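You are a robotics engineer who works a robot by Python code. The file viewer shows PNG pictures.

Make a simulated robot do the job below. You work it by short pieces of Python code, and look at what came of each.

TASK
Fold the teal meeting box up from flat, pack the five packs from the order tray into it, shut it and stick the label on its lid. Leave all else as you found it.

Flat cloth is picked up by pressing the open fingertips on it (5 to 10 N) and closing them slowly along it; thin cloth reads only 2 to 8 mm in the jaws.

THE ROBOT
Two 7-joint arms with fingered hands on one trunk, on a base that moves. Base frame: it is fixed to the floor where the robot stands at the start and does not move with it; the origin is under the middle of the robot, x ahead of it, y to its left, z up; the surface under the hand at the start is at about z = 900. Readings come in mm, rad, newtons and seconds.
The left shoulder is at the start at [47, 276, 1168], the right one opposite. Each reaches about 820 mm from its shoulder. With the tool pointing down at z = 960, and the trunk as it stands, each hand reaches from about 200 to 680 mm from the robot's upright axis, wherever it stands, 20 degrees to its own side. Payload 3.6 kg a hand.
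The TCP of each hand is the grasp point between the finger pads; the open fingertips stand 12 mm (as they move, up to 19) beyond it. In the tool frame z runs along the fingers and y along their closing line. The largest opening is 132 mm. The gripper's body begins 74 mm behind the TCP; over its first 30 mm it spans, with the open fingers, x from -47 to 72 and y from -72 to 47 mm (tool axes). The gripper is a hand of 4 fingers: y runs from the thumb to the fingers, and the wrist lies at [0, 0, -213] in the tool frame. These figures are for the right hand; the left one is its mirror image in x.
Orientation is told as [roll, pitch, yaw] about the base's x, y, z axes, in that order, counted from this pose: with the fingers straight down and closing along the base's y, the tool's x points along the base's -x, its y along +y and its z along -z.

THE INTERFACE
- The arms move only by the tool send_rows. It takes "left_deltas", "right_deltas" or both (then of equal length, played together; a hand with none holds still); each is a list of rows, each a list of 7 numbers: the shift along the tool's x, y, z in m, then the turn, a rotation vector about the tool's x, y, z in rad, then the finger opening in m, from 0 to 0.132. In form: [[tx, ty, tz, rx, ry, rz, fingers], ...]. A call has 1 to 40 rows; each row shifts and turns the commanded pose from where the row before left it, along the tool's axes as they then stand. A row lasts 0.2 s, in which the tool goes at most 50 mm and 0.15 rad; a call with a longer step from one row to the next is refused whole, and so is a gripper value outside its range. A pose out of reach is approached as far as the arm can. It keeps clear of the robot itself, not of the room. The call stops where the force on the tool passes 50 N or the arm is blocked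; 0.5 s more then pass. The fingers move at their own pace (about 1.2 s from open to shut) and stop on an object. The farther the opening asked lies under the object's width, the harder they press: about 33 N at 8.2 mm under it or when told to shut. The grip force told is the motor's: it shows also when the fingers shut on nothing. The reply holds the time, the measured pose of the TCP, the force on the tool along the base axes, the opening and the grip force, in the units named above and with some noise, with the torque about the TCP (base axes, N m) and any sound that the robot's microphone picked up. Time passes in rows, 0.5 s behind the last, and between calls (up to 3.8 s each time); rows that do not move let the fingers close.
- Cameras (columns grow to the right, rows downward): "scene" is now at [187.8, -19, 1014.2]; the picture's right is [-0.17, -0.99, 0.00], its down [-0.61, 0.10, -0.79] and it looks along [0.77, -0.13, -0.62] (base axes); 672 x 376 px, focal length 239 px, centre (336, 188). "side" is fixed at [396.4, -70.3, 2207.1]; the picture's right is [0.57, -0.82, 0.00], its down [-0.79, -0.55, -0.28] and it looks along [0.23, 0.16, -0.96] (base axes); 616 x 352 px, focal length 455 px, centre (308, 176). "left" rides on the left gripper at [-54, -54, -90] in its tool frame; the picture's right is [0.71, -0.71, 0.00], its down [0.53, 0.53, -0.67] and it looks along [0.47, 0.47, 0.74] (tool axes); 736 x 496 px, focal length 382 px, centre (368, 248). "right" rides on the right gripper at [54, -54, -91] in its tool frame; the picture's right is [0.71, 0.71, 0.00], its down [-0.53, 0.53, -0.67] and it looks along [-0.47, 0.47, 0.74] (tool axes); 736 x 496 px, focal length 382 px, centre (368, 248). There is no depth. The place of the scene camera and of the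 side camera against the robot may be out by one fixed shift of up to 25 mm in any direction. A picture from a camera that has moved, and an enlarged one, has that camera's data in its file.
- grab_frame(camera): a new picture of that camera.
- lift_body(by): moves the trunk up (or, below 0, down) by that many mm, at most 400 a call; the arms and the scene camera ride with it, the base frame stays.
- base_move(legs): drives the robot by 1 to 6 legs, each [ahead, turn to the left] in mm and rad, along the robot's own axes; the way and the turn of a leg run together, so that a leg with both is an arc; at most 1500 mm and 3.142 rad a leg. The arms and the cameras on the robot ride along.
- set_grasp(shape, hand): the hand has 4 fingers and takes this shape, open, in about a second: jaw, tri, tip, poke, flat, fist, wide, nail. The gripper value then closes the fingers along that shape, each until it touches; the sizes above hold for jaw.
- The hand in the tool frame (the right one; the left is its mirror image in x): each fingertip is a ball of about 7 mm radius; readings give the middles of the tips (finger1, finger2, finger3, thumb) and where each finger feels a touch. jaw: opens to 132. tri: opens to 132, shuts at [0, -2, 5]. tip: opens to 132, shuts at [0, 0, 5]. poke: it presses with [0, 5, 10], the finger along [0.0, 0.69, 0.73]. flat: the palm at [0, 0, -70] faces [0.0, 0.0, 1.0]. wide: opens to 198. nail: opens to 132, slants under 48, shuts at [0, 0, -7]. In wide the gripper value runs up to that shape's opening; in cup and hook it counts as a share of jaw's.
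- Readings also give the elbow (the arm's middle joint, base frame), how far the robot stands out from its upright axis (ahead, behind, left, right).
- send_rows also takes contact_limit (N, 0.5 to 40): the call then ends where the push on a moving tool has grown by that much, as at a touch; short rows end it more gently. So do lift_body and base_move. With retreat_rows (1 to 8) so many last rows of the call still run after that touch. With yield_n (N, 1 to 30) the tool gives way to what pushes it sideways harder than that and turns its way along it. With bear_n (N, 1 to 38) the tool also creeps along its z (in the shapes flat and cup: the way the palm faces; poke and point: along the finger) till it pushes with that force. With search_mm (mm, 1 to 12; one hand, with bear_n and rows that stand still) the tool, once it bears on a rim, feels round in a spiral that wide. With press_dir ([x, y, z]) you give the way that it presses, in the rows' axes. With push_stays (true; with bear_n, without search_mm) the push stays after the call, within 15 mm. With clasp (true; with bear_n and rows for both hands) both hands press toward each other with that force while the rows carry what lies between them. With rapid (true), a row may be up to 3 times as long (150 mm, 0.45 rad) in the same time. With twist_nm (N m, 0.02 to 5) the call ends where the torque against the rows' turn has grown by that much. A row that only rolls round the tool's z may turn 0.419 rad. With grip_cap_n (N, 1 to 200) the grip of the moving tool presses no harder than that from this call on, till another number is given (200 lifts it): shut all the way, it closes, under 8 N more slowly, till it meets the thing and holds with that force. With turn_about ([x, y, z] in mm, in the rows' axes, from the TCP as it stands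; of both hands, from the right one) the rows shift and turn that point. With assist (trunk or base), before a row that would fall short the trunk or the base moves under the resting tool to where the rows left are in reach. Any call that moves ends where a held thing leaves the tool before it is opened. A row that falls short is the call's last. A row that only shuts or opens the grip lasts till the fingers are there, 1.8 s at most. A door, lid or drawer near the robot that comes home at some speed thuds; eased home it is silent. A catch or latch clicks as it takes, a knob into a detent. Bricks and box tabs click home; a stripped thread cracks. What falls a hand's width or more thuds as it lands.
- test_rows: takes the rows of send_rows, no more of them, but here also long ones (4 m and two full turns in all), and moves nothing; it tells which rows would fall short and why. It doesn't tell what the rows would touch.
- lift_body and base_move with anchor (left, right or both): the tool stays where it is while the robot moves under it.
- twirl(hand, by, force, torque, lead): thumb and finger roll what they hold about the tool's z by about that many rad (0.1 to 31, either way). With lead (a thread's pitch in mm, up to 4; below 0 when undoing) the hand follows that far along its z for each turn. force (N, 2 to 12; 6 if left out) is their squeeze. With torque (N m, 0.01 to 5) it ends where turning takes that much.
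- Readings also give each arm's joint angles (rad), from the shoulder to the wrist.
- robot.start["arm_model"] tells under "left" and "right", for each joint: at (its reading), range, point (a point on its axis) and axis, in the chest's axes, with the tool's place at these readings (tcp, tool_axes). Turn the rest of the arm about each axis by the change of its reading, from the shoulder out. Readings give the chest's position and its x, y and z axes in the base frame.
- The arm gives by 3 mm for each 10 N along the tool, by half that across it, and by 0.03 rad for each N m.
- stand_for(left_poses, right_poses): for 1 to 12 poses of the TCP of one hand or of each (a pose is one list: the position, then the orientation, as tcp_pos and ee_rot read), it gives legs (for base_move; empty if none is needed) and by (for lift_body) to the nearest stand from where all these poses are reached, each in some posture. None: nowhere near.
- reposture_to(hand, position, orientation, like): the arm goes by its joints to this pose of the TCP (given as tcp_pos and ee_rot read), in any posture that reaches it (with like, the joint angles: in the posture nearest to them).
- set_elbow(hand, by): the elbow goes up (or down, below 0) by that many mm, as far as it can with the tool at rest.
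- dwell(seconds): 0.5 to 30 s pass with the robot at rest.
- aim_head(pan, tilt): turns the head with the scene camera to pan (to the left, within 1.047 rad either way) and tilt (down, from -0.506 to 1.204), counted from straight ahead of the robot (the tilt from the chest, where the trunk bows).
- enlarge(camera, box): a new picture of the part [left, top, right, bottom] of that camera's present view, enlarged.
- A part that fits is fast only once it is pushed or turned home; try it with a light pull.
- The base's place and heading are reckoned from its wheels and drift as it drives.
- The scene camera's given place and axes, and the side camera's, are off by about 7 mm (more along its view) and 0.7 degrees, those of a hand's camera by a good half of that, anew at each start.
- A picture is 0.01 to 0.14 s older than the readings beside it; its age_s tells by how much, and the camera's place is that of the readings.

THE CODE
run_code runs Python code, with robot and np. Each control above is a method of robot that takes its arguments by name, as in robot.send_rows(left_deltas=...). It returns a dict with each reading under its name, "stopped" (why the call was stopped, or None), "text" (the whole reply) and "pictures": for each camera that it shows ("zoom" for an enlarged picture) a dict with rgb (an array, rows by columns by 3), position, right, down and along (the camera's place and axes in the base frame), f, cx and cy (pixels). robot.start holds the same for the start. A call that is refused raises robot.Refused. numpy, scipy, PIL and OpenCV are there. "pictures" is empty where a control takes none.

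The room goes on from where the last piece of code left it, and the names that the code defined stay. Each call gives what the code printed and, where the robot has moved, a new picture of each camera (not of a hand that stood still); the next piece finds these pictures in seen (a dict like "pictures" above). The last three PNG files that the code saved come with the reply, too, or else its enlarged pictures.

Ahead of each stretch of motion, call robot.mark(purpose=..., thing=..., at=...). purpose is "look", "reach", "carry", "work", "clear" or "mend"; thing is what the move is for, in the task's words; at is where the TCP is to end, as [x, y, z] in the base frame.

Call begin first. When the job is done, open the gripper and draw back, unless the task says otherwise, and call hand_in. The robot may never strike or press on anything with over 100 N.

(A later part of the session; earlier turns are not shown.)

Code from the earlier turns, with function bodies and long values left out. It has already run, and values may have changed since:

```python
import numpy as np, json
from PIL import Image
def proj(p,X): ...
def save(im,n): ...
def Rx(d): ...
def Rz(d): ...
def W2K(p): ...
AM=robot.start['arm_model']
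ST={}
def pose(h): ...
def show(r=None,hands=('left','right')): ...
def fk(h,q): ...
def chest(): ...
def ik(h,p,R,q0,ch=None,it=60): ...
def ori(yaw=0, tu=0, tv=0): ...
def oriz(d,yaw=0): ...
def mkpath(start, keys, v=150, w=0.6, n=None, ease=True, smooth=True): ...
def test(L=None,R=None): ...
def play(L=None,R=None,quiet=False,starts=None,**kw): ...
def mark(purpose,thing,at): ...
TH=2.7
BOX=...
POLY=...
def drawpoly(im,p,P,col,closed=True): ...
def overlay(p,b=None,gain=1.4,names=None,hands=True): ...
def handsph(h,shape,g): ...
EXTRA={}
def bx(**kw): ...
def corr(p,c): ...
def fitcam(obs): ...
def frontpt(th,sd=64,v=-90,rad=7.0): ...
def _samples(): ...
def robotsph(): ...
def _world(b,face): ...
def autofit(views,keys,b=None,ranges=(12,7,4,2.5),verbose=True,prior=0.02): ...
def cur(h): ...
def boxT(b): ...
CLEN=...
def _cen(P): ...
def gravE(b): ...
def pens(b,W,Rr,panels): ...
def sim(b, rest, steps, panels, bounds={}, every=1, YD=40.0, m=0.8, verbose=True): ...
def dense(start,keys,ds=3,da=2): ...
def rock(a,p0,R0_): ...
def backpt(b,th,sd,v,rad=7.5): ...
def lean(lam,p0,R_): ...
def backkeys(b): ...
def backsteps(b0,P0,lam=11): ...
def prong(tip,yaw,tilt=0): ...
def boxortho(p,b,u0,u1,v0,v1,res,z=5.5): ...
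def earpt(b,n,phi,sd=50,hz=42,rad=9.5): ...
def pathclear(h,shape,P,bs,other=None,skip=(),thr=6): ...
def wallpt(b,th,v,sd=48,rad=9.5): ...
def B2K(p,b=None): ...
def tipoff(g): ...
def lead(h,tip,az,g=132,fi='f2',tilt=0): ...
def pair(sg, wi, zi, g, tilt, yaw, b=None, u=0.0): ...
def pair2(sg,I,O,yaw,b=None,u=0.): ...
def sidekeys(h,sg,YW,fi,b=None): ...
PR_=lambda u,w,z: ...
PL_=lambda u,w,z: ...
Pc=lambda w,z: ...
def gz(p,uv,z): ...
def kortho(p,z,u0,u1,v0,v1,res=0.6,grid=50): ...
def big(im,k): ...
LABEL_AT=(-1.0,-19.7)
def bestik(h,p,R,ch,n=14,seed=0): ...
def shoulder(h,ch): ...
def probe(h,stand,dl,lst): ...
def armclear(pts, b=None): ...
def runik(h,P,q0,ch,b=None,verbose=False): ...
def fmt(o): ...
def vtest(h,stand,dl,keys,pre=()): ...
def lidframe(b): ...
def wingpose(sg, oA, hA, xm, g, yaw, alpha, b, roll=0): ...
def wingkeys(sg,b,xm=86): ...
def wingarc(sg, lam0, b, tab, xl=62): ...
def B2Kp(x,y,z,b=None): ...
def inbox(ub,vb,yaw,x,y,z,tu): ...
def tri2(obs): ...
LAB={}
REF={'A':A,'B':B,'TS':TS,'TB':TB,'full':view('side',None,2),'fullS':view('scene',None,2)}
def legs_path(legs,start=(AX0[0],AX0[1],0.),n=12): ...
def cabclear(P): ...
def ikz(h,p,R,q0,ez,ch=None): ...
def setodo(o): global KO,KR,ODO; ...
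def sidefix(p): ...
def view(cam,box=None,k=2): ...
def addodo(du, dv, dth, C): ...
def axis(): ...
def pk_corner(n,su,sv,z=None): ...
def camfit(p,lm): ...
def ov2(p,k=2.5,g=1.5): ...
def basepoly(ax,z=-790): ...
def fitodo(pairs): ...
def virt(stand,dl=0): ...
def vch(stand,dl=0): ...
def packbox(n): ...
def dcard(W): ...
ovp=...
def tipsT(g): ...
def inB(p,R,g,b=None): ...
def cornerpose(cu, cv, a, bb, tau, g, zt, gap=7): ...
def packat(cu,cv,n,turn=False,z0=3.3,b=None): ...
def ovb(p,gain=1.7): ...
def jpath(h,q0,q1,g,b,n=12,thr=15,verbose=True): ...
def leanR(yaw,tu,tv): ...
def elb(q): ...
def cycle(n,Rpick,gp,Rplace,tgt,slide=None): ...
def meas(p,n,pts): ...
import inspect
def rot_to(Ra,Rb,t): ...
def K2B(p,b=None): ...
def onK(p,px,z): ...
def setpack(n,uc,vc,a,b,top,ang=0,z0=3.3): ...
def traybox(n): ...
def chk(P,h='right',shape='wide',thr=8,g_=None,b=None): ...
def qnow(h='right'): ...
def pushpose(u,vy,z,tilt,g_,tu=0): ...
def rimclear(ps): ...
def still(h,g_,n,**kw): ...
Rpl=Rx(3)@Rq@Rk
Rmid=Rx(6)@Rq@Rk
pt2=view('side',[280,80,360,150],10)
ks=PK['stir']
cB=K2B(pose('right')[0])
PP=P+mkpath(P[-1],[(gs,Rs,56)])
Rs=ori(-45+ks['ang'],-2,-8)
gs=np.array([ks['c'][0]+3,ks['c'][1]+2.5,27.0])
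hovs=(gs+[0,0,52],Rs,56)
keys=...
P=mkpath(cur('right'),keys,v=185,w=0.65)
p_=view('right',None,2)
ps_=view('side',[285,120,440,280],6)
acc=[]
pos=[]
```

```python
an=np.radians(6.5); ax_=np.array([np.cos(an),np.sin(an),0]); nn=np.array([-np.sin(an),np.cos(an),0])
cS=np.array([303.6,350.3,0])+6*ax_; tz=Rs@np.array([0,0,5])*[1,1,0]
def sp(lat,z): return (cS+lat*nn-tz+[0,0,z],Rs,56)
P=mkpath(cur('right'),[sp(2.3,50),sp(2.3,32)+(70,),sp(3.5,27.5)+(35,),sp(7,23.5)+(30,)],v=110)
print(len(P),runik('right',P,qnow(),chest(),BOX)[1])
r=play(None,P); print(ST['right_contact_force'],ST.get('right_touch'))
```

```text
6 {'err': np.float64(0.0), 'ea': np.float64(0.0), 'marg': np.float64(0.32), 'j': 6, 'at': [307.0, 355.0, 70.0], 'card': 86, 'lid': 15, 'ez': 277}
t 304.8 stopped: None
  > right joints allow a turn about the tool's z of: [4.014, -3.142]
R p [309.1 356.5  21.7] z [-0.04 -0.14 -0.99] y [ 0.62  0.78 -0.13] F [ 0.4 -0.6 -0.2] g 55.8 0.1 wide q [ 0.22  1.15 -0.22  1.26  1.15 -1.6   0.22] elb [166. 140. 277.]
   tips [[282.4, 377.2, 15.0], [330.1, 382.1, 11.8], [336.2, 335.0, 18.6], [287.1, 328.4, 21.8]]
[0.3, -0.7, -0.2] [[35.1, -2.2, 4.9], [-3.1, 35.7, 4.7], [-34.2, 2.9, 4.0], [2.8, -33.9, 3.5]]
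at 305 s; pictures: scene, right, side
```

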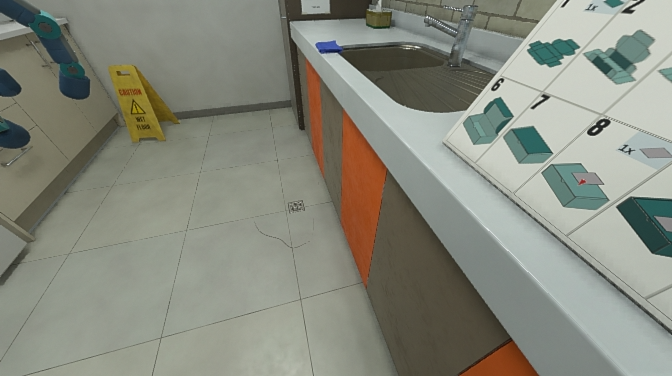

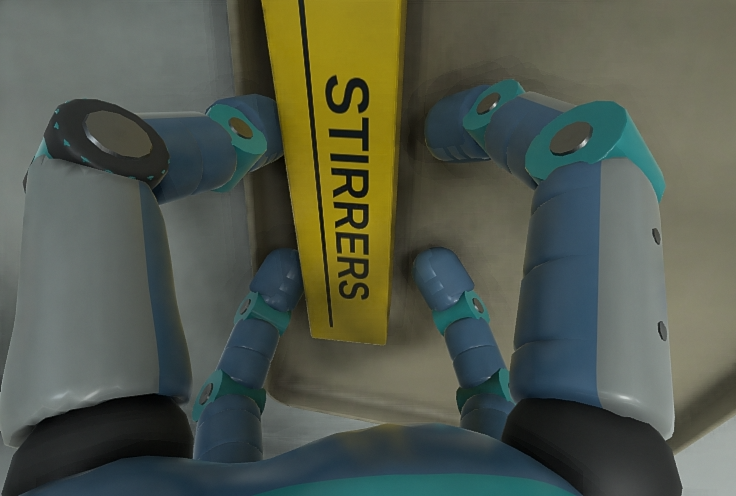

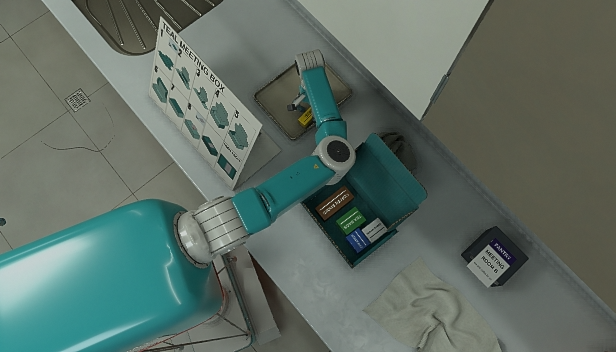

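```python
ST.pop('right_touch',None)
r=still('right',0,6,grip_cap_n=9); show(r,hands=('right',)); print(ST['right_fingertips'],ST.get('right_touch'))
p_=view('right',None,2)
for z in (27.4,29):
    c4=np.array([onK(p_,px,z) for px in [(660,680),(815,690)]]); print(c4.round(1))
save(ovp(p_,names=['stir']),'a.png')
```

```text
t 306.4 stopped: None
  > right_touch: [[22.9, -3.3, 6.2], [-2.2, 22.9, 5.6], [-21.9, 3.1, 3.7], [3.3, -22.7, 4.2]]
  > right joints allow a turn about the tool's z of: [4.014, -3.142]
R p [309.4 357.   21.8] z [-0.04 -0.14 -0.99] y [ 0.62  0.78 -0.13] F [-0.3  1.   0.7] g 40.3 8.7 wide q [ 0.23  1.15 -0.22  1.26  1.15 -1.6   0.22] elb [166. 142. 278.]
   tips [[288.7, 372.4, 15.7], [325.2, 376.9, 13.0], [328.6, 340.4, 17.8], [294.0, 337.1, 20.5]]
[[26.1, 0.0, 4.6], [0.3, 26.4, 5.3], [-25.1, -0.5, 5.6], [-0.1, -24.8, 4.7]] [[22.9, -3.3, 6.2], [-2.2, 22.9, 5.6], [-21.9, 3.1, 3.7], [3.3, -22.7, 4.2]]
[[363.7 351.7  27.4]
 [357.9 380.4  27.4]]
[[361.5 351.9  29. ]
 [355.8 380.1  29. ]]
at 306 s; pictures: scene, right, side, a.png
```

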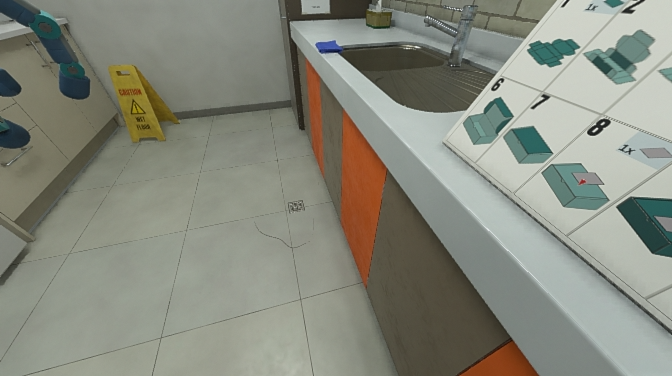

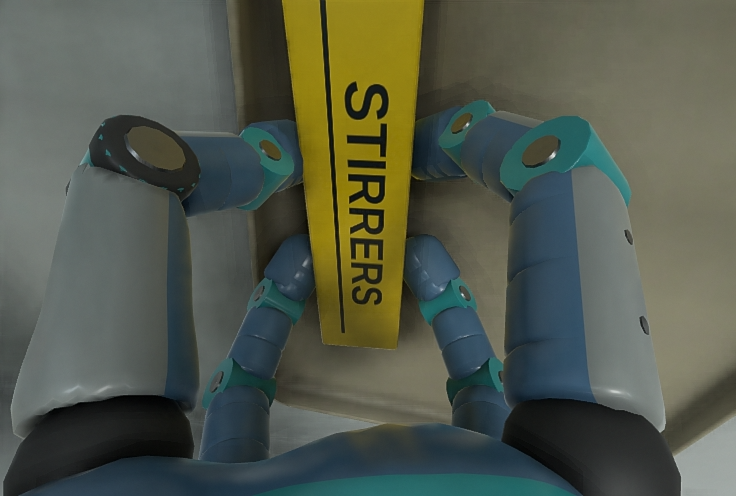

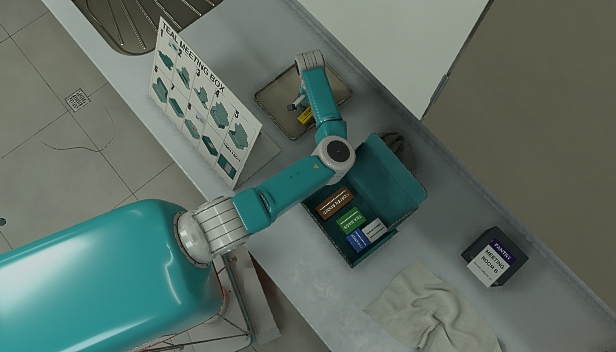

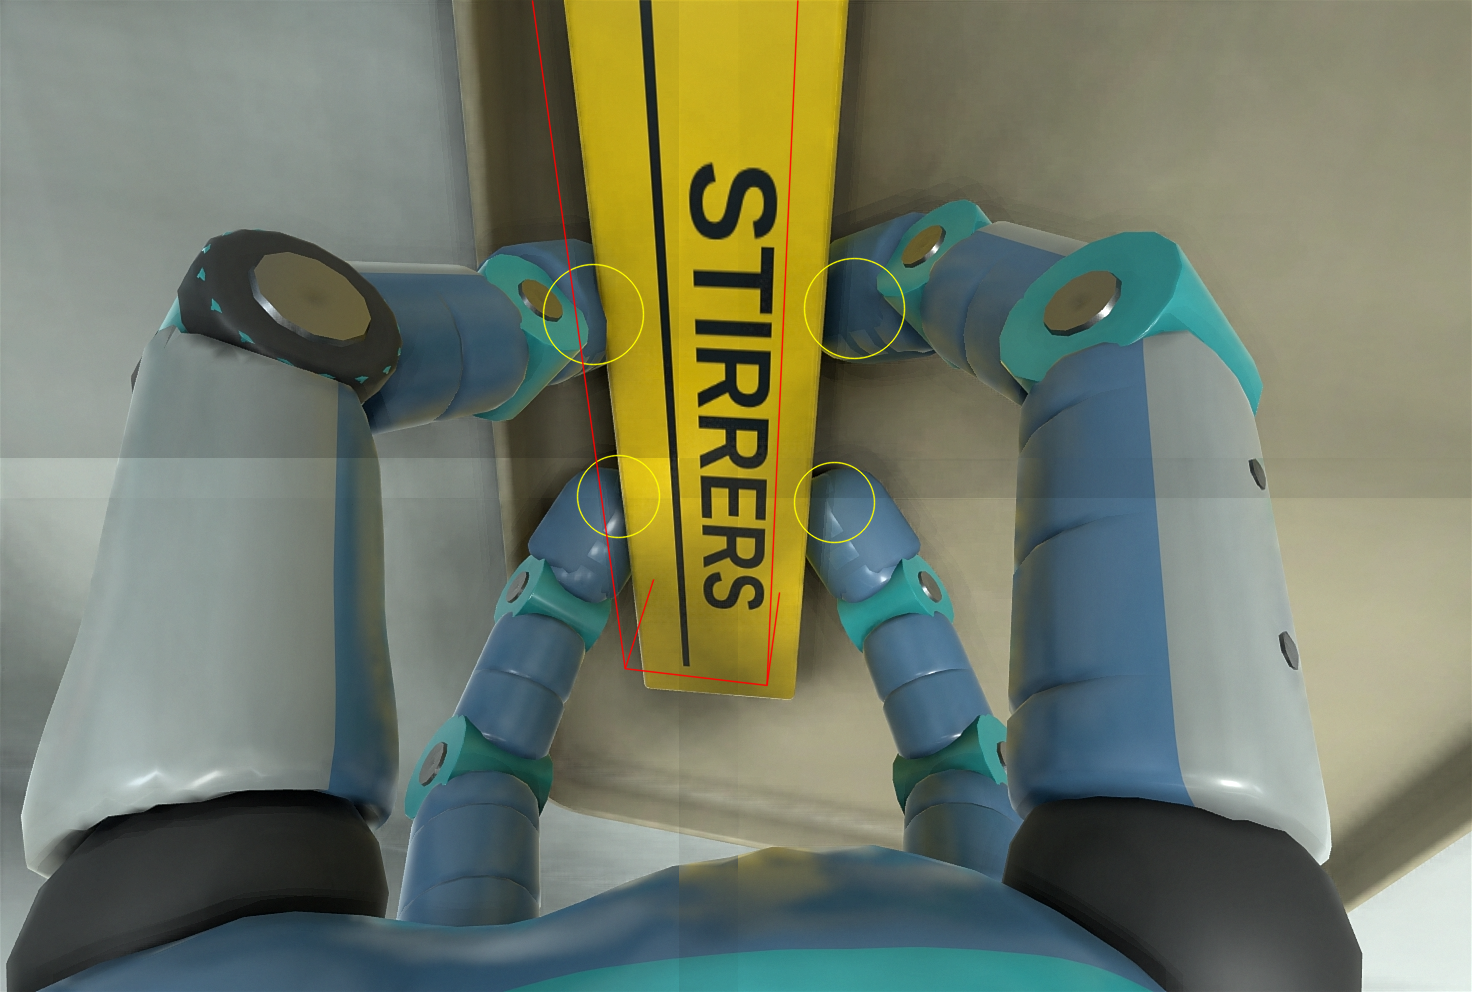

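```python
EXTRA.pop('stir'); setpack('coffee',-2,53.5,107.4,44.5,38.5)
pg=np.array([309.3,356.8,21.8]); Rq=Rz(-6.5); Rpl=Rx(2)@Rq@Rs; Rmid=Rx(6)@Rq@Rs; print(Rpl[:,2].round(3))
tcpB=np.array([7.5,47,57.6])
keys=[(pg+[0,0,38],Rs,0,90),(pg+[-35,-30,82],Rs,0),(np.array([172.,232,122]),ori(-41,-1,-5),0),(np.array([120.,150,124]),ori(-44,0,-3),0),inB(tcpB+[-24,-4,58],Rmid,0),inB(tcpB+[-6,-7,34],Rmid,0)+(100,),inB(tcpB+[0,-2,12],Rpl,0)+(70,),inB(tcpB,Rpl,0)+(45,)]
P=mkpath(cur('right'),keys,v=170,w=0.6); print(len(P)); chk(P,thr=9,g_=38); chk(P[-1:],thr=9,g_=50)
print(runik('right',P,qnow(),chest(),BOX)[1]); t_=test(None,P)
cn=np.array([pg*[1,1,0]+ax_*(sx*57.5-4.5)+nn*sy*14+[0,0,z] for sx in(-1,1) for sy in(-1,1) for z in(3.5,28.5)]); cT=(Rs.T@(cn-pg).T).T
for ps in P[6:]:
    c=np.array([K2B(ps[0]+ps[1]@x_) for x_ in cT]); print(K2B(ps[0]).round(0),c.min(0).round(0),c.max(0).round(0))
```

```text
[-0.05 -0.1  -0.99]
19
16 [164.  83.  71.] [('palm', 'wL', 6.2)]
17 [165.  85.  61.] [('palm', 'wL', 3.6), ('f1T', 'coffee', 8.7), ('f2T', 'coffee', 6.8)]
18 [165.  85.  58.] [('palm', 'wL', 2.9), ('f1T', 'coffee', 4.9), ('f2T', 'coffee', 3.1), ('f3T', 'coffee', 7.0), ('thT', 'coffee', 8.9)]
0 [165.  85.  58.] [('palm', 'wL', 2.9), ('f3T', 'tea', 8.9), ('f1T', 'coffee', 4.7), ('f2T', 'coffee', 2.4), ('f3T', 'coffee', 8.6)]
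{'err': np.float64(0.0), 'ea': np.float64(0.0), 'marg': np.float64(0.0), 'j': 1, 'at': [142.0, 82.0, 115.0], 'card': 70, 'lid': 17, 'ez': 280}
TEST every row is in reach
right fingertips at the last pose, as now bent (base frame): [[649.0, 67.0, 950.0], [684.0, 57.0, 948.0], [674.0, 22.0, 952.0], [640.0, 32.0, 953.0]]
[ 48. 240. 118.] [-15. 217.  98.] [103. 262. 126.]
[ 24. 215. 121.] [-39. 193. 100.] [ 79. 236. 129.]
[  4. 189. 122.] [-60. 167. 101.] [ 58. 210. 131.]
[-18. 161. 123.] [-82. 140. 102.] [ 36. 181. 133.]
[-36. 131. 124.] [-99. 112. 102.] [ 19. 151. 134.]
[-39. 100. 124.] [-102.   82.  102.] [ 15. 119. 134.]
[-28.  62. 121.] [-91.  46. 100.] [ 26.  79. 130.]
[-15.  42. 115.] [-77.  28.  95.] [ 38.  58. 123.]
[-2. 40. 98.] [-64.  26.  79.] [ 51.  56. 107.]
[ 5. 41. 83.] [-57.  27.  64.] [58. 57. 91.]
[ 7. 45. 71.] [-55.  30.  52.] [60. 59. 78.]
[ 8. 46. 61.] [-54.  32.  43.] [61. 61. 69.]
[ 7. 47. 58.] [-55.  33.  39.] [61. 62. 65.]
at 306 s; pictures: scene, side
```

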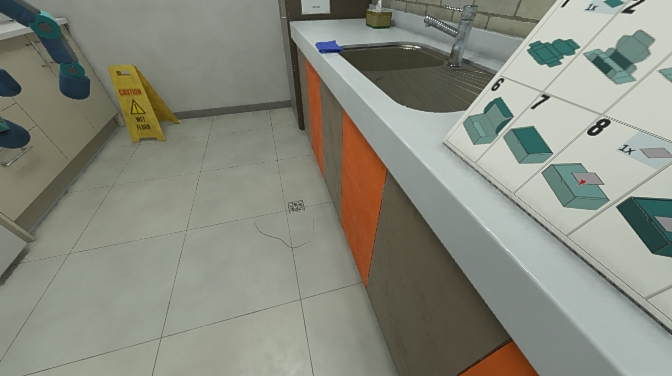

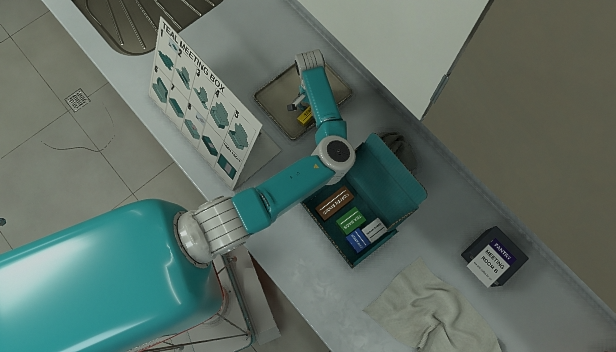

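```python
tcpB=np.array([6.5,45.5,57.6]); Rpl=Rx(3)@Rq@Rs
keys=keys[:4]+[inB(tcpB+[-24,-3,58],Rmid,0),inB(tcpB+[-6,-6,34],Rmid,0)+(100,),inB(tcpB+[0,-2,12],Rpl,0)+(70,),inB(tcpB,Rpl,0)+(45,)]
P=mkpath(cur('right'),keys,v=170,w=0.6); chk(P,thr=9,g_=38)
mark('carry','stirrers pack',P[-1][0])
r=play(None,P,grip_cap_n=9)
p_=view('right',None,2); setpack('stir',2,45,115,28,63.5,z0=38.5); EXTRA.pop('stir'); save(ovb(p_),'a.png')
print(K2B(pose('right')[0]))
```

```text
17 [163.  83.  61.] [('palm', 'wL', 7.0), ('f1T', 'coffee', 9.0), ('f2T', 'coffee', 7.1)]
18 [163.  84.  58.] [('palm', 'wL', 6.3), ('f1T', 'coffee', 5.2), ('f2T', 'coffee', 3.4), ('f3T', 'coffee', 7.1), ('thT', 'coffee', 8.9)]
t 310.7 stopped: None
  > right_touch: [[23.8, -3.2, 6.0], [-2.4, 22.3, 5.7], [-23.0, 3.5, 4.0], [2.6, -22.3, 4.3]]
  > right joints allow a turn about the tool's z of: [2.967, -3.316]
R p [160.9  85.3  55.6] z [-0.05 -0.07 -1.  ] y [ 0.74  0.67 -0.09] F [-0.6 -0.1  0.3] g 40.1 8.8 wide q [-0.96  0.74  0.72  2.17  1.1  -1.65  0.25] elb [ -10. -126.  286.]
   tips [[143.1, 104.3, 50.5], [179.9, 102.7, 48.0], [178.4, 65.7, 51.2], [142.4, 68.3, 53.1]]
[ 3.84 46.62 55.6 ]
at 311 s; pictures: scene, right, side, a.png
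```

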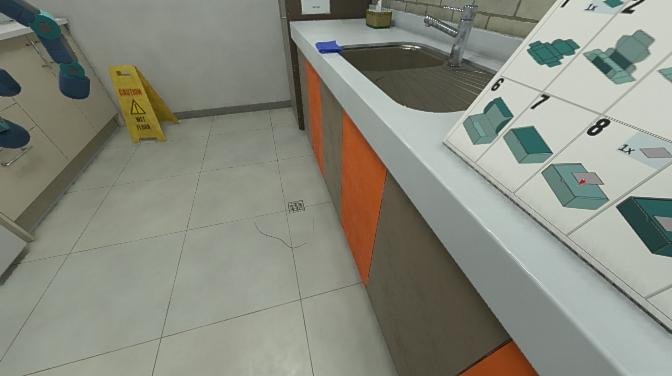

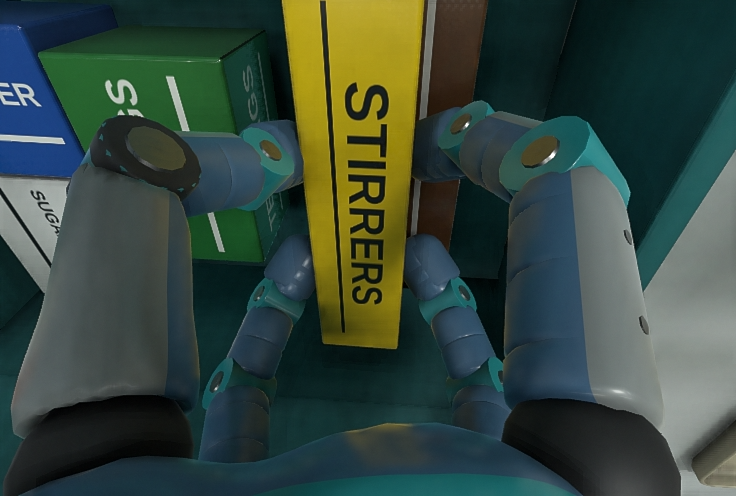

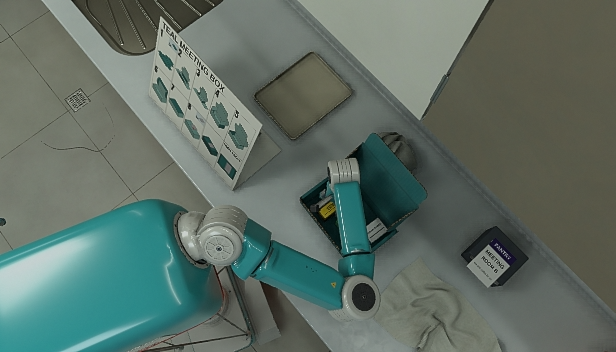

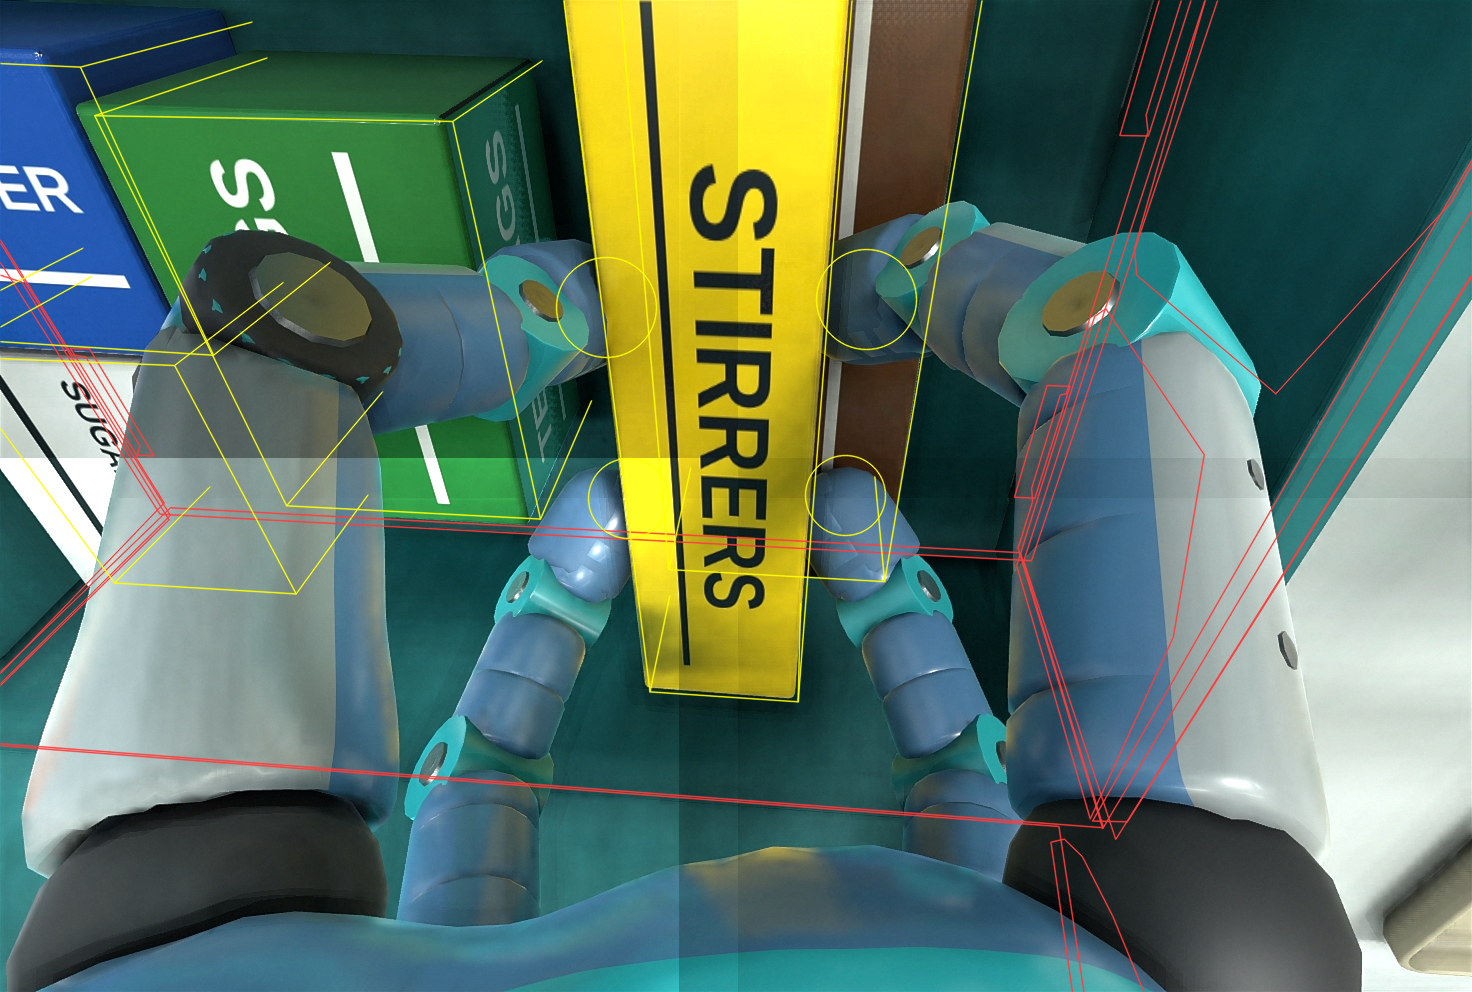

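```python
print(LAB); print(LABEL_AT); print(REF.keys())
for n in ['wL','tuck']: print(n,np.array(POLY[n]).round(1).tolist())
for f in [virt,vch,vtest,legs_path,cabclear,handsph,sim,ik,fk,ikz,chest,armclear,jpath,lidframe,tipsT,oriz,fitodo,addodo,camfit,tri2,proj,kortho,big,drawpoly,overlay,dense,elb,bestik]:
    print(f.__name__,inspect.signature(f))
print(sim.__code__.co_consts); print(CLEN, TH)
print(np.array(AM['left']['range']).round(2).tolist()); print(np.array(AM['right']['range']).round(2).tolist())
pl_=view('side',[440,205,550,305],8); save(big(pl_) if False else Image.fromarray(np.clip(pl_['rgb']*1.6,0,255).astype(np.uint8)),'a.png')
```

```text
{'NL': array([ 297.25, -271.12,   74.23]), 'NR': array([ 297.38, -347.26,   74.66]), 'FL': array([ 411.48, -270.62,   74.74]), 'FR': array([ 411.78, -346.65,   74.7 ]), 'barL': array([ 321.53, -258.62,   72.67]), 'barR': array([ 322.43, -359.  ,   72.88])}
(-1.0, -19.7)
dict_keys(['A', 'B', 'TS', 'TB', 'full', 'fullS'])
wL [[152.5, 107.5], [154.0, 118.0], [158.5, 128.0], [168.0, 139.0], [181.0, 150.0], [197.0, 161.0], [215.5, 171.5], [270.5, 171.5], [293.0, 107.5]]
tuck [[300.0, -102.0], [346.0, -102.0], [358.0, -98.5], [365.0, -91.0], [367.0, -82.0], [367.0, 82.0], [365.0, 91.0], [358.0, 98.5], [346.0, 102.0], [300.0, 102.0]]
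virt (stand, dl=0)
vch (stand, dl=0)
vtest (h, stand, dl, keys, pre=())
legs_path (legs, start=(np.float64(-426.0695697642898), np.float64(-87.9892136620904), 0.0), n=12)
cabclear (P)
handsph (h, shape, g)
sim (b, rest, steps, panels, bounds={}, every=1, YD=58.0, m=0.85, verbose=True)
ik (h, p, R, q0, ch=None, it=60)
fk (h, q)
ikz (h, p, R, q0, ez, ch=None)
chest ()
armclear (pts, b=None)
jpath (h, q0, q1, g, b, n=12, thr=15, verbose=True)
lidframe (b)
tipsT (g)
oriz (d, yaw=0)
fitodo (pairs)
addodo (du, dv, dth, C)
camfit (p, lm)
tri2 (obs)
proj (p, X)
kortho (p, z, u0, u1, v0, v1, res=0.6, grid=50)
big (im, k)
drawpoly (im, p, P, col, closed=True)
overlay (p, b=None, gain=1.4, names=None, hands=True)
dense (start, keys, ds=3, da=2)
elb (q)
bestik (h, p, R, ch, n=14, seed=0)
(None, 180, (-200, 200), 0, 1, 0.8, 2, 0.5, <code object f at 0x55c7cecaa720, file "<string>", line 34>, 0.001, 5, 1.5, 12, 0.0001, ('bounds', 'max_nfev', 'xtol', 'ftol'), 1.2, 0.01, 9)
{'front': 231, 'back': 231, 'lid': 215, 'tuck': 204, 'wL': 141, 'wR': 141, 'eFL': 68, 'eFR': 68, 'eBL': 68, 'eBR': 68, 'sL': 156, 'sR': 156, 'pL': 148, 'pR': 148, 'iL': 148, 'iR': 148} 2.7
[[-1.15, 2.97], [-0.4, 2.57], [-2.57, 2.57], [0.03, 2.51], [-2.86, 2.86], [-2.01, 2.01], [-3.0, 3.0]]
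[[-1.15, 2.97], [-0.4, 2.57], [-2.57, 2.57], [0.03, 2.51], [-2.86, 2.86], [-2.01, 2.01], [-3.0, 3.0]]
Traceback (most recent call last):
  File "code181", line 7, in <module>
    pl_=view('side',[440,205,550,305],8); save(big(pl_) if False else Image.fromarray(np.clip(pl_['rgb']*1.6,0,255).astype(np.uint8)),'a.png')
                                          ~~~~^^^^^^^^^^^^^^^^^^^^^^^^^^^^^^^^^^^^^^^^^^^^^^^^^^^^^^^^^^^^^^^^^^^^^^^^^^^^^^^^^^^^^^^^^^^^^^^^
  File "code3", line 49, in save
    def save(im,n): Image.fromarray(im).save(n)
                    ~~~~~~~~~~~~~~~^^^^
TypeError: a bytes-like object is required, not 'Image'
at 311 s; pictures: 1747_zoom.png, 1748_zoom.png, 1749_zoom.png
```

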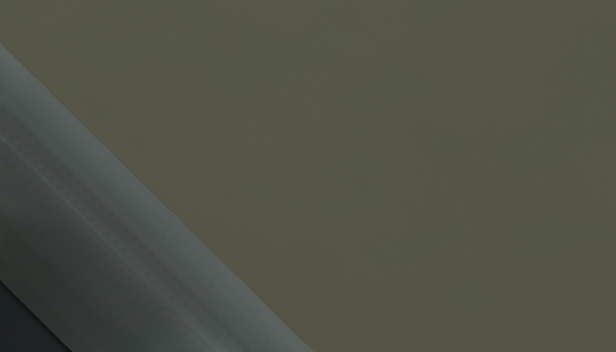

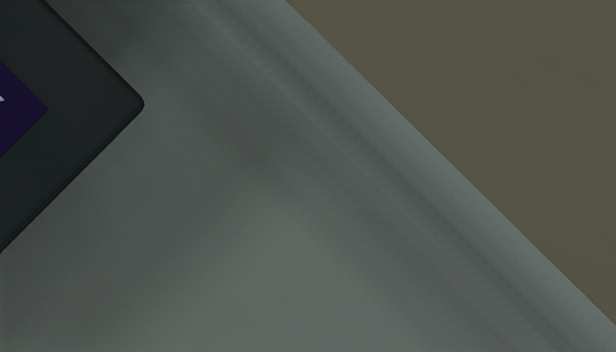

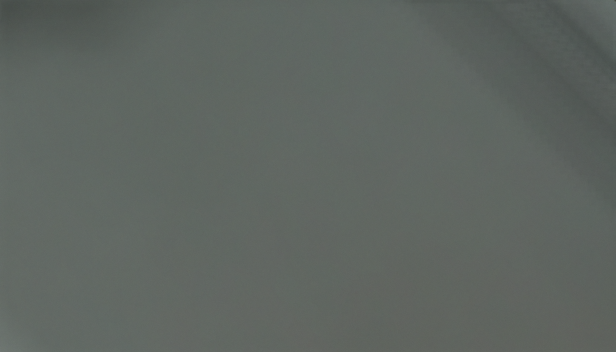

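```python
def br(p,gain=1.6): return np.clip(p['rgb']*gain,0,255).astype(np.uint8)
pl_=view('side',[445,212,545,300],8); save(br(pl_,1.8),'a.png')
for k_,v_ in REF.items(): print(k_,type(v_),v_['rgb'].shape if isinstance(v_,dict) and 'rgb' in v_ else v_)
save(br(REF['full'],1.3),'b.png'); save(br(REF['fullS'],1.3),'c.png')
```

```text
A <class 'dict'> (880, 1040, 3)
B <class 'dict'> (1020, 1020, 3)
TS <class 'dict'> (432, 900, 3)
TB <class 'dict'> (624, 702, 3)
full <class 'dict'> (704, 1232, 3)
fullS <class 'dict'> (752, 1344, 3)
at 311 s; pictures: a.png, b.png, c.png
```

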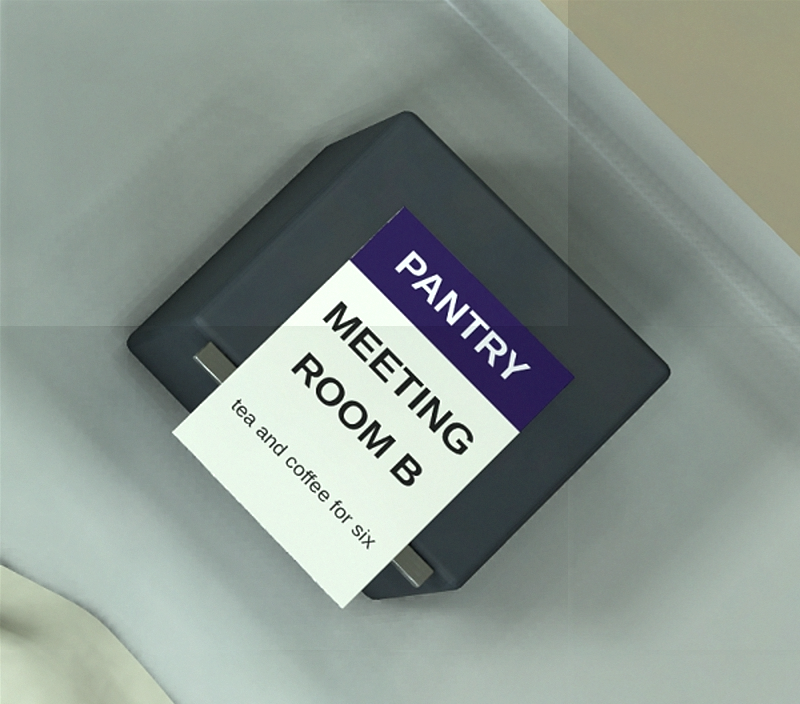

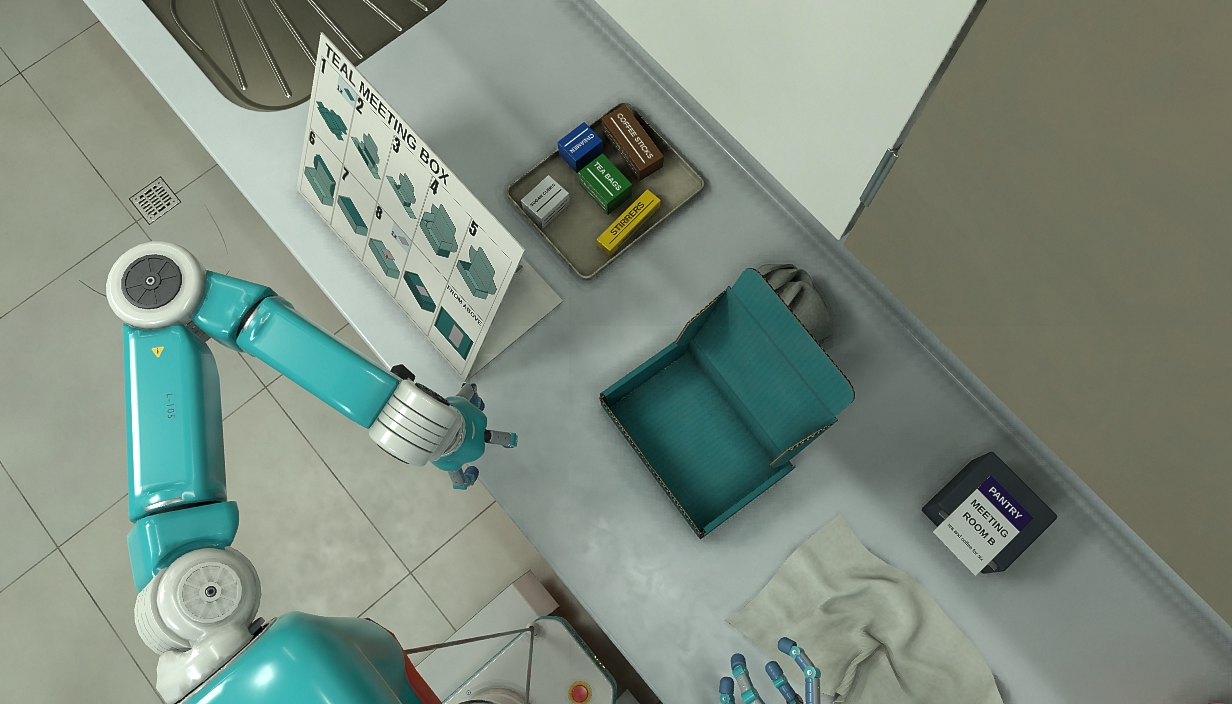

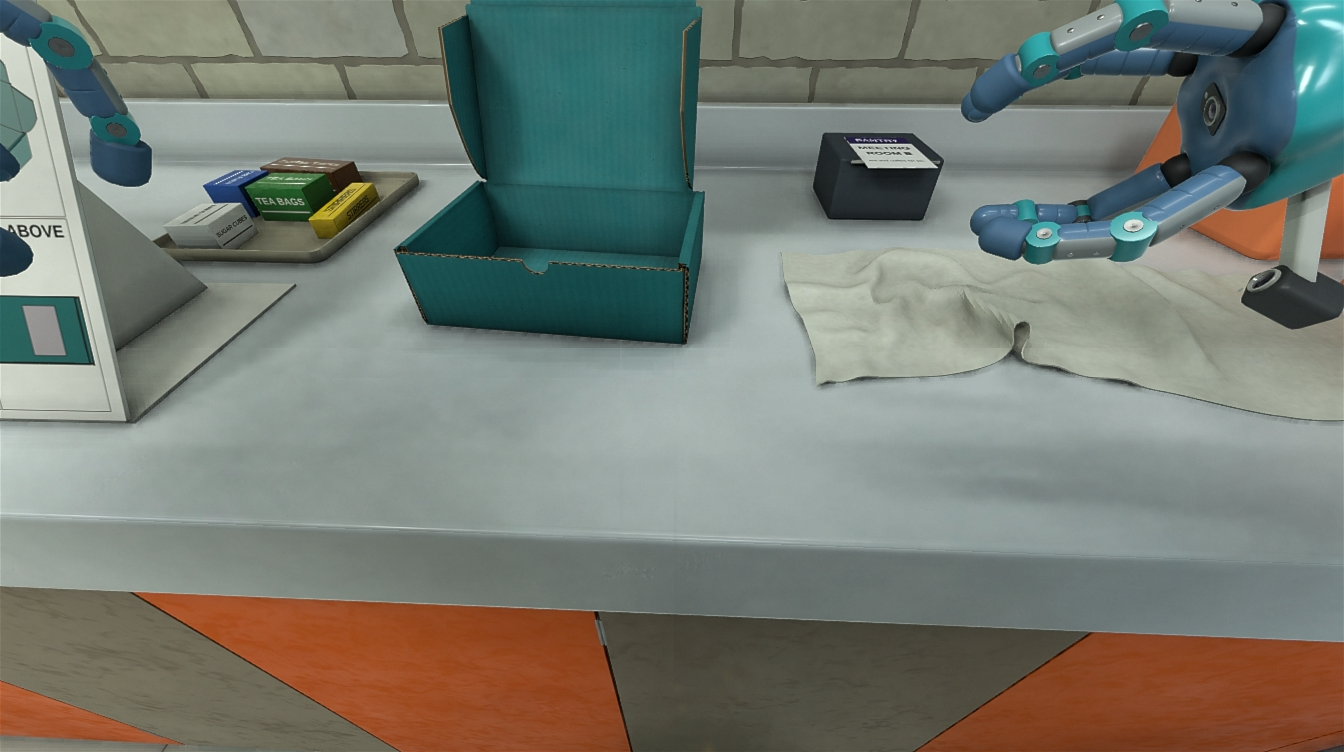

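```python
lf=lidframe(BOX); print(lf)
print(tipsT(0),tipsT(60),tipsT(130))
for sh,g_ in [('wide',0),('wide',60),('wide',130),('tip',0),('tip',30)]:
    hs=handsph('right',sh,g_)
    print(sh,g_,type(hs), [(x_[0],np.round(x_[1],0).tolist(),x_[2]) if isinstance(x_[0],str) else np.round(x_,0).tolist() for x_ in list(hs)[:0]])
hs=handsph('right','tip',0); print(len(hs)); print(hs if len(hs)<5 else hs[:40])
```

```text
(array([230.48,  34.92,  75.45]), array([ 0.28, -0.01,  0.96]), array([0.05, 1.  , 0.  ]), array([-0.96,  0.05,  0.28]))
{'f1': array([7., 0., 5.]), 'f2': array([0., 7., 5.]), 'f3': array([-7.,  0.,  5.]), 'th': array([ 0., -7.,  5.])} {'f1': array([37.,  0.,  5.]), 'f2': array([ 0., 37.,  5.]), 'f3': array([-37.,   0.,   5.]), 'th': array([  0., -37.,   5.])} {'f1': array([72.,  0.,  5.]), 'f2': array([ 0., 72.,  5.]), 'f3': array([-72.,   0.,   5.]), 'th': array([  0., -72.,   5.])}
wide 0 <class 'tuple'> []
wide 60 <class 'tuple'> []
wide 130 <class 'tuple'> []
tip 0 <class 'tuple'> []
tip 30 <class 'tuple'> []
3
(array([[  36.  ,    0.  ,  -75.  ],
       [  41.67,    0.  ,  -69.67],
       [  47.33,    0.  ,  -64.33],
       [  53.  ,    0.  ,  -59.  ],
       [  58.67,    0.  ,  -53.67],
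       [  64.33,    0.  ,  -48.33],
       [  70.  ,    0.  ,  -43.  ],
       [  73.  ,    0.  ,  -39.83],
       [  76.  ,    0.  ,  -36.67],
       [  79.  ,    0.  ,  -33.5 ],
       [  82.  ,    0.  ,  -30.33],
       [  85.  ,    0.  ,  -27.17],
       [  88.  ,    0.  ,  -24.  ],
       [  89.33,    0.  ,  -21.5 ],
       [  90.67,    0.  ,  -19.  ],
       [  92.  ,    0.  ,  -16.5 ],
       [  93.33,    0.  ,  -14.  ],
       [  94.67,    0.  ,  -11.5 ],
       [  96.  ,    0.  ,   -9.  ],
       [   0.  ,   36.  ,  -75.  ],
       [   0.  ,   35.5 ,  -68.  ],
       [   0.  ,   35.  ,  -61.  ],
       [   0.  ,   34.5 ,  -54.  ],
       [   0.  ,   34.  ,  -47.  ],
       [   0.  ,   33.5 ,  -40.  ],
       [   0.  ,   33.  ,  -33.  ],
       [   0.  ,   31.  ,  -29.  ],
       [   0.  ,   29.  ,  -25.  ],
       [   0.  ,   27.  ,  -21.  ],
       [   0.  ,   25.  ,  -17.  ],
       [   0.  ,   23.  ,  -13.  ],
       [   0.  ,   21.  ,   -9.  ],
       [   0.  ,   18.67,   -6.67],
       [   0.  ,   16.33,   -4.33],
       [   0.  ,   14.  ,   -2.  ],
       [   0.  ,   11.67,    0.33],
       [   0.  ,    9.33,    2.67],
       [   0.  ,    7.  ,    5.  ],
       [ -36.  ,    0.  ,  -75.  ],
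       [ -41.67,    0.  ,  -69.67],
       [ -47.33,    0.  ,  -64.33],
       [ -53.  ,    0.  ,  -59.  ],
       [ -58.67,    0.  ,  -53.67],
       [ -64.33,    0.  ,  -48.33],
       [ -70.  ,    0.  ,  -43.  ],
       [ -73.  ,    0.  ,  -39.83],
       [ -76.  ,    0.  ,  -36.67],
       [ -79.  ,    0.  ,  -33.5 ],
       [ -82.  ,    0.  ,  -30.33],
       [ -85.  ,    0.  ,  -27.17],
       [ -88.  ,    0.  ,  -24.  ],
       [ -89.33,    0.  ,  -21.5 ],
       [ -90.67,    0.  ,  -19.  ],
       [ -92.  ,    0.  ,  -16.5 ],
       [ -93.33,    0.  ,  -14.  ],
       [ -94.67,    0.  ,  -11.5 ],
       [ -96.  ,    0.  ,   -9.  ],
       [   0.  ,  -36.  ,  -75.  ],
       [   0.  ,  -35.5 ,  -68.  ],
       [   0.  ,  -35.  ,  -61.  ],
       [   0.  ,  -34.5 ,  -54.  ],
       [   0.  ,  -34.  ,  -47.  ],
       [   0.  ,  -33.5 ,  -40.  ],
       [   0.  ,  -33.  ,  -33.  ],
       [   0.  ,  -31.  ,  -29.  ],
       [   0.  ,  -29.  ,  -25.  ],
       [   0.  ,  -27.  ,  -21.  ],
       [   0.  ,  -25.  ,  -17.  ],
       [   0.  ,  -23.  ,  -13.  ],
       [   0.  ,  -21.  ,   -9.  ],
       [   0.  ,  -18.67,   -6.67],
       [   0.  ,  -16.33,   -4.33],
       [   0.  ,  -14.  ,   -2.  ],
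       [   0.  ,  -11.67,    0.33],
       [   0.  ,   -9.33,    2.67],
       [   0.  ,   -7.  ,    5.  ],
       [  28.  ,    0.  ,  -90.  ],
       [  28.  ,    0.  , -105.  ],
       [  19.81,   19.79,  -90.  ],
       [  19.81,   19.79, -105.  ],
       [   0.02,   28.  ,  -90.  ],
       [   0.02,   28.  , -105.  ],
       [ -19.78,   19.82,  -90.  ],
       [ -19.78,   19.82, -105.  ],
       [ -28.  ,    0.04,  -90.  ],
       [ -28.  ,    0.04, -105.  ],
       [ -19.84,  -19.76,  -90.  ],
       [ -19.84,  -19.76, -105.  ],
       [  -0.07,  -28.  ,  -90.  ],
       [  -0.07,  -28.  , -105.  ],
       [  19.74,  -19.85,  -90.  ],
       [  19.74,  -19.85, -105.  ],
       [   0.  ,    0.  , -125.  ],
       [   0.  ,    0.  , -145.  ],
       [   0.  ,    0.  , -165.  ],
       [   0.  ,    0.  , -190.  ],
       [   0.  ,    0.  , -213.  ],
       [  59.  ,  -59.  ,  -99.  ],
       [  40.  ,  -40.  , -103.  ],
       [  48.  ,  -48.  , -122.  ]]), array([11.  , 10.  , 10.  , 10.  , 10.  , 10.  , 11.  ,  9.67,  9.33,  9.  ,  8.67,  8.33,  9.  ,  8.88,  8.77,  8.65,  8.53,  8.42,  8.3 , 11.  , 10.  ,
       10.  , 10.  , 10.  , 10.  , 11.  ,  9.67,  9.33,  9.  ,  8.67,  8.33,  9.  ,  8.88,  8.77,  8.65,  8.53,  8.42,  8.3 , 11.  , 10.  , 10.  , 10.  ,
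       10.  , 10.  , 11.  ,  9.67,  9.33,  9.  ,  8.67,  8.33,  9.  ,  8.88,  8.77,  8.65,  8.53,  8.42,  8.3 , 11.  , 10.  , 10.  , 10.  , 10.  , 10.  ,
       11.  ,  9.67,  9.33,  9.  ,  8.67,  8.33,  9.  ,  8.88,  8.77,  8.65,  8.53,  8.42,  8.3 , 19.  , 19.  , 19.  , 19.  , 19.  , 19.  , 19.  , 19.  ,
       19.  , 19.  , 19.  , 19.  , 19.  , 19.  , 19.  , 19.  , 36.  , 34.  , 34.  , 38.  , 46.  , 21.  , 10.  ,  8.  ]), ['f1p', 'f1p', 'f1p', 'f1p', 'f1p', 'f1p', 'f1m', 'f1m', 'f1m', 'f1m', 'f1m', 'f1m', 'f1d', 'f1d', 'f1d', 'f1d', 'f1d', 'f1d', 'f1T', 'f2p', 'f2p', 'f2p', 'f2p', 'f2p', 'f2p', 'f2m', 'f2m', 'f2m', 'f2m', 'f2m', 'f2m', 'f2d', 'f2d', 'f2d', 'f2d', 'f2d', 'f2d', 'f2T', 'f3p', 'f3p', 'f3p', 'f3p', 'f3p', 'f3p', 'f3m', 'f3m', 'f3m', 'f3m', 'f3m', 'f3m', 'f3d', 'f3d', 'f3d', 'f3d', 'f3d', 'f3d', 'f3T', 'thp', 'thp', 'thp', 'thp', 'thp', 'thp', 'thm', 'thm', 'thm', 'thm', 'thm', 'thm', 'thd', 'thd', 'thd', 'thd', 'thd', 'thd', 'thT', 'palm', 'palm', 'palm', 'palm', 'palm', 'palm', 'palm', 'palm', 'palm', 'palm', 'palm', 'palm', 'palm', 'palm', 'palm', 'palm', 'wrist', 'wrist', 'wrist', 'wrist', 'wrist', 'cam', 'cam', 'cable'])
at 311 s; pictures: none, as the robot has not moved
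```

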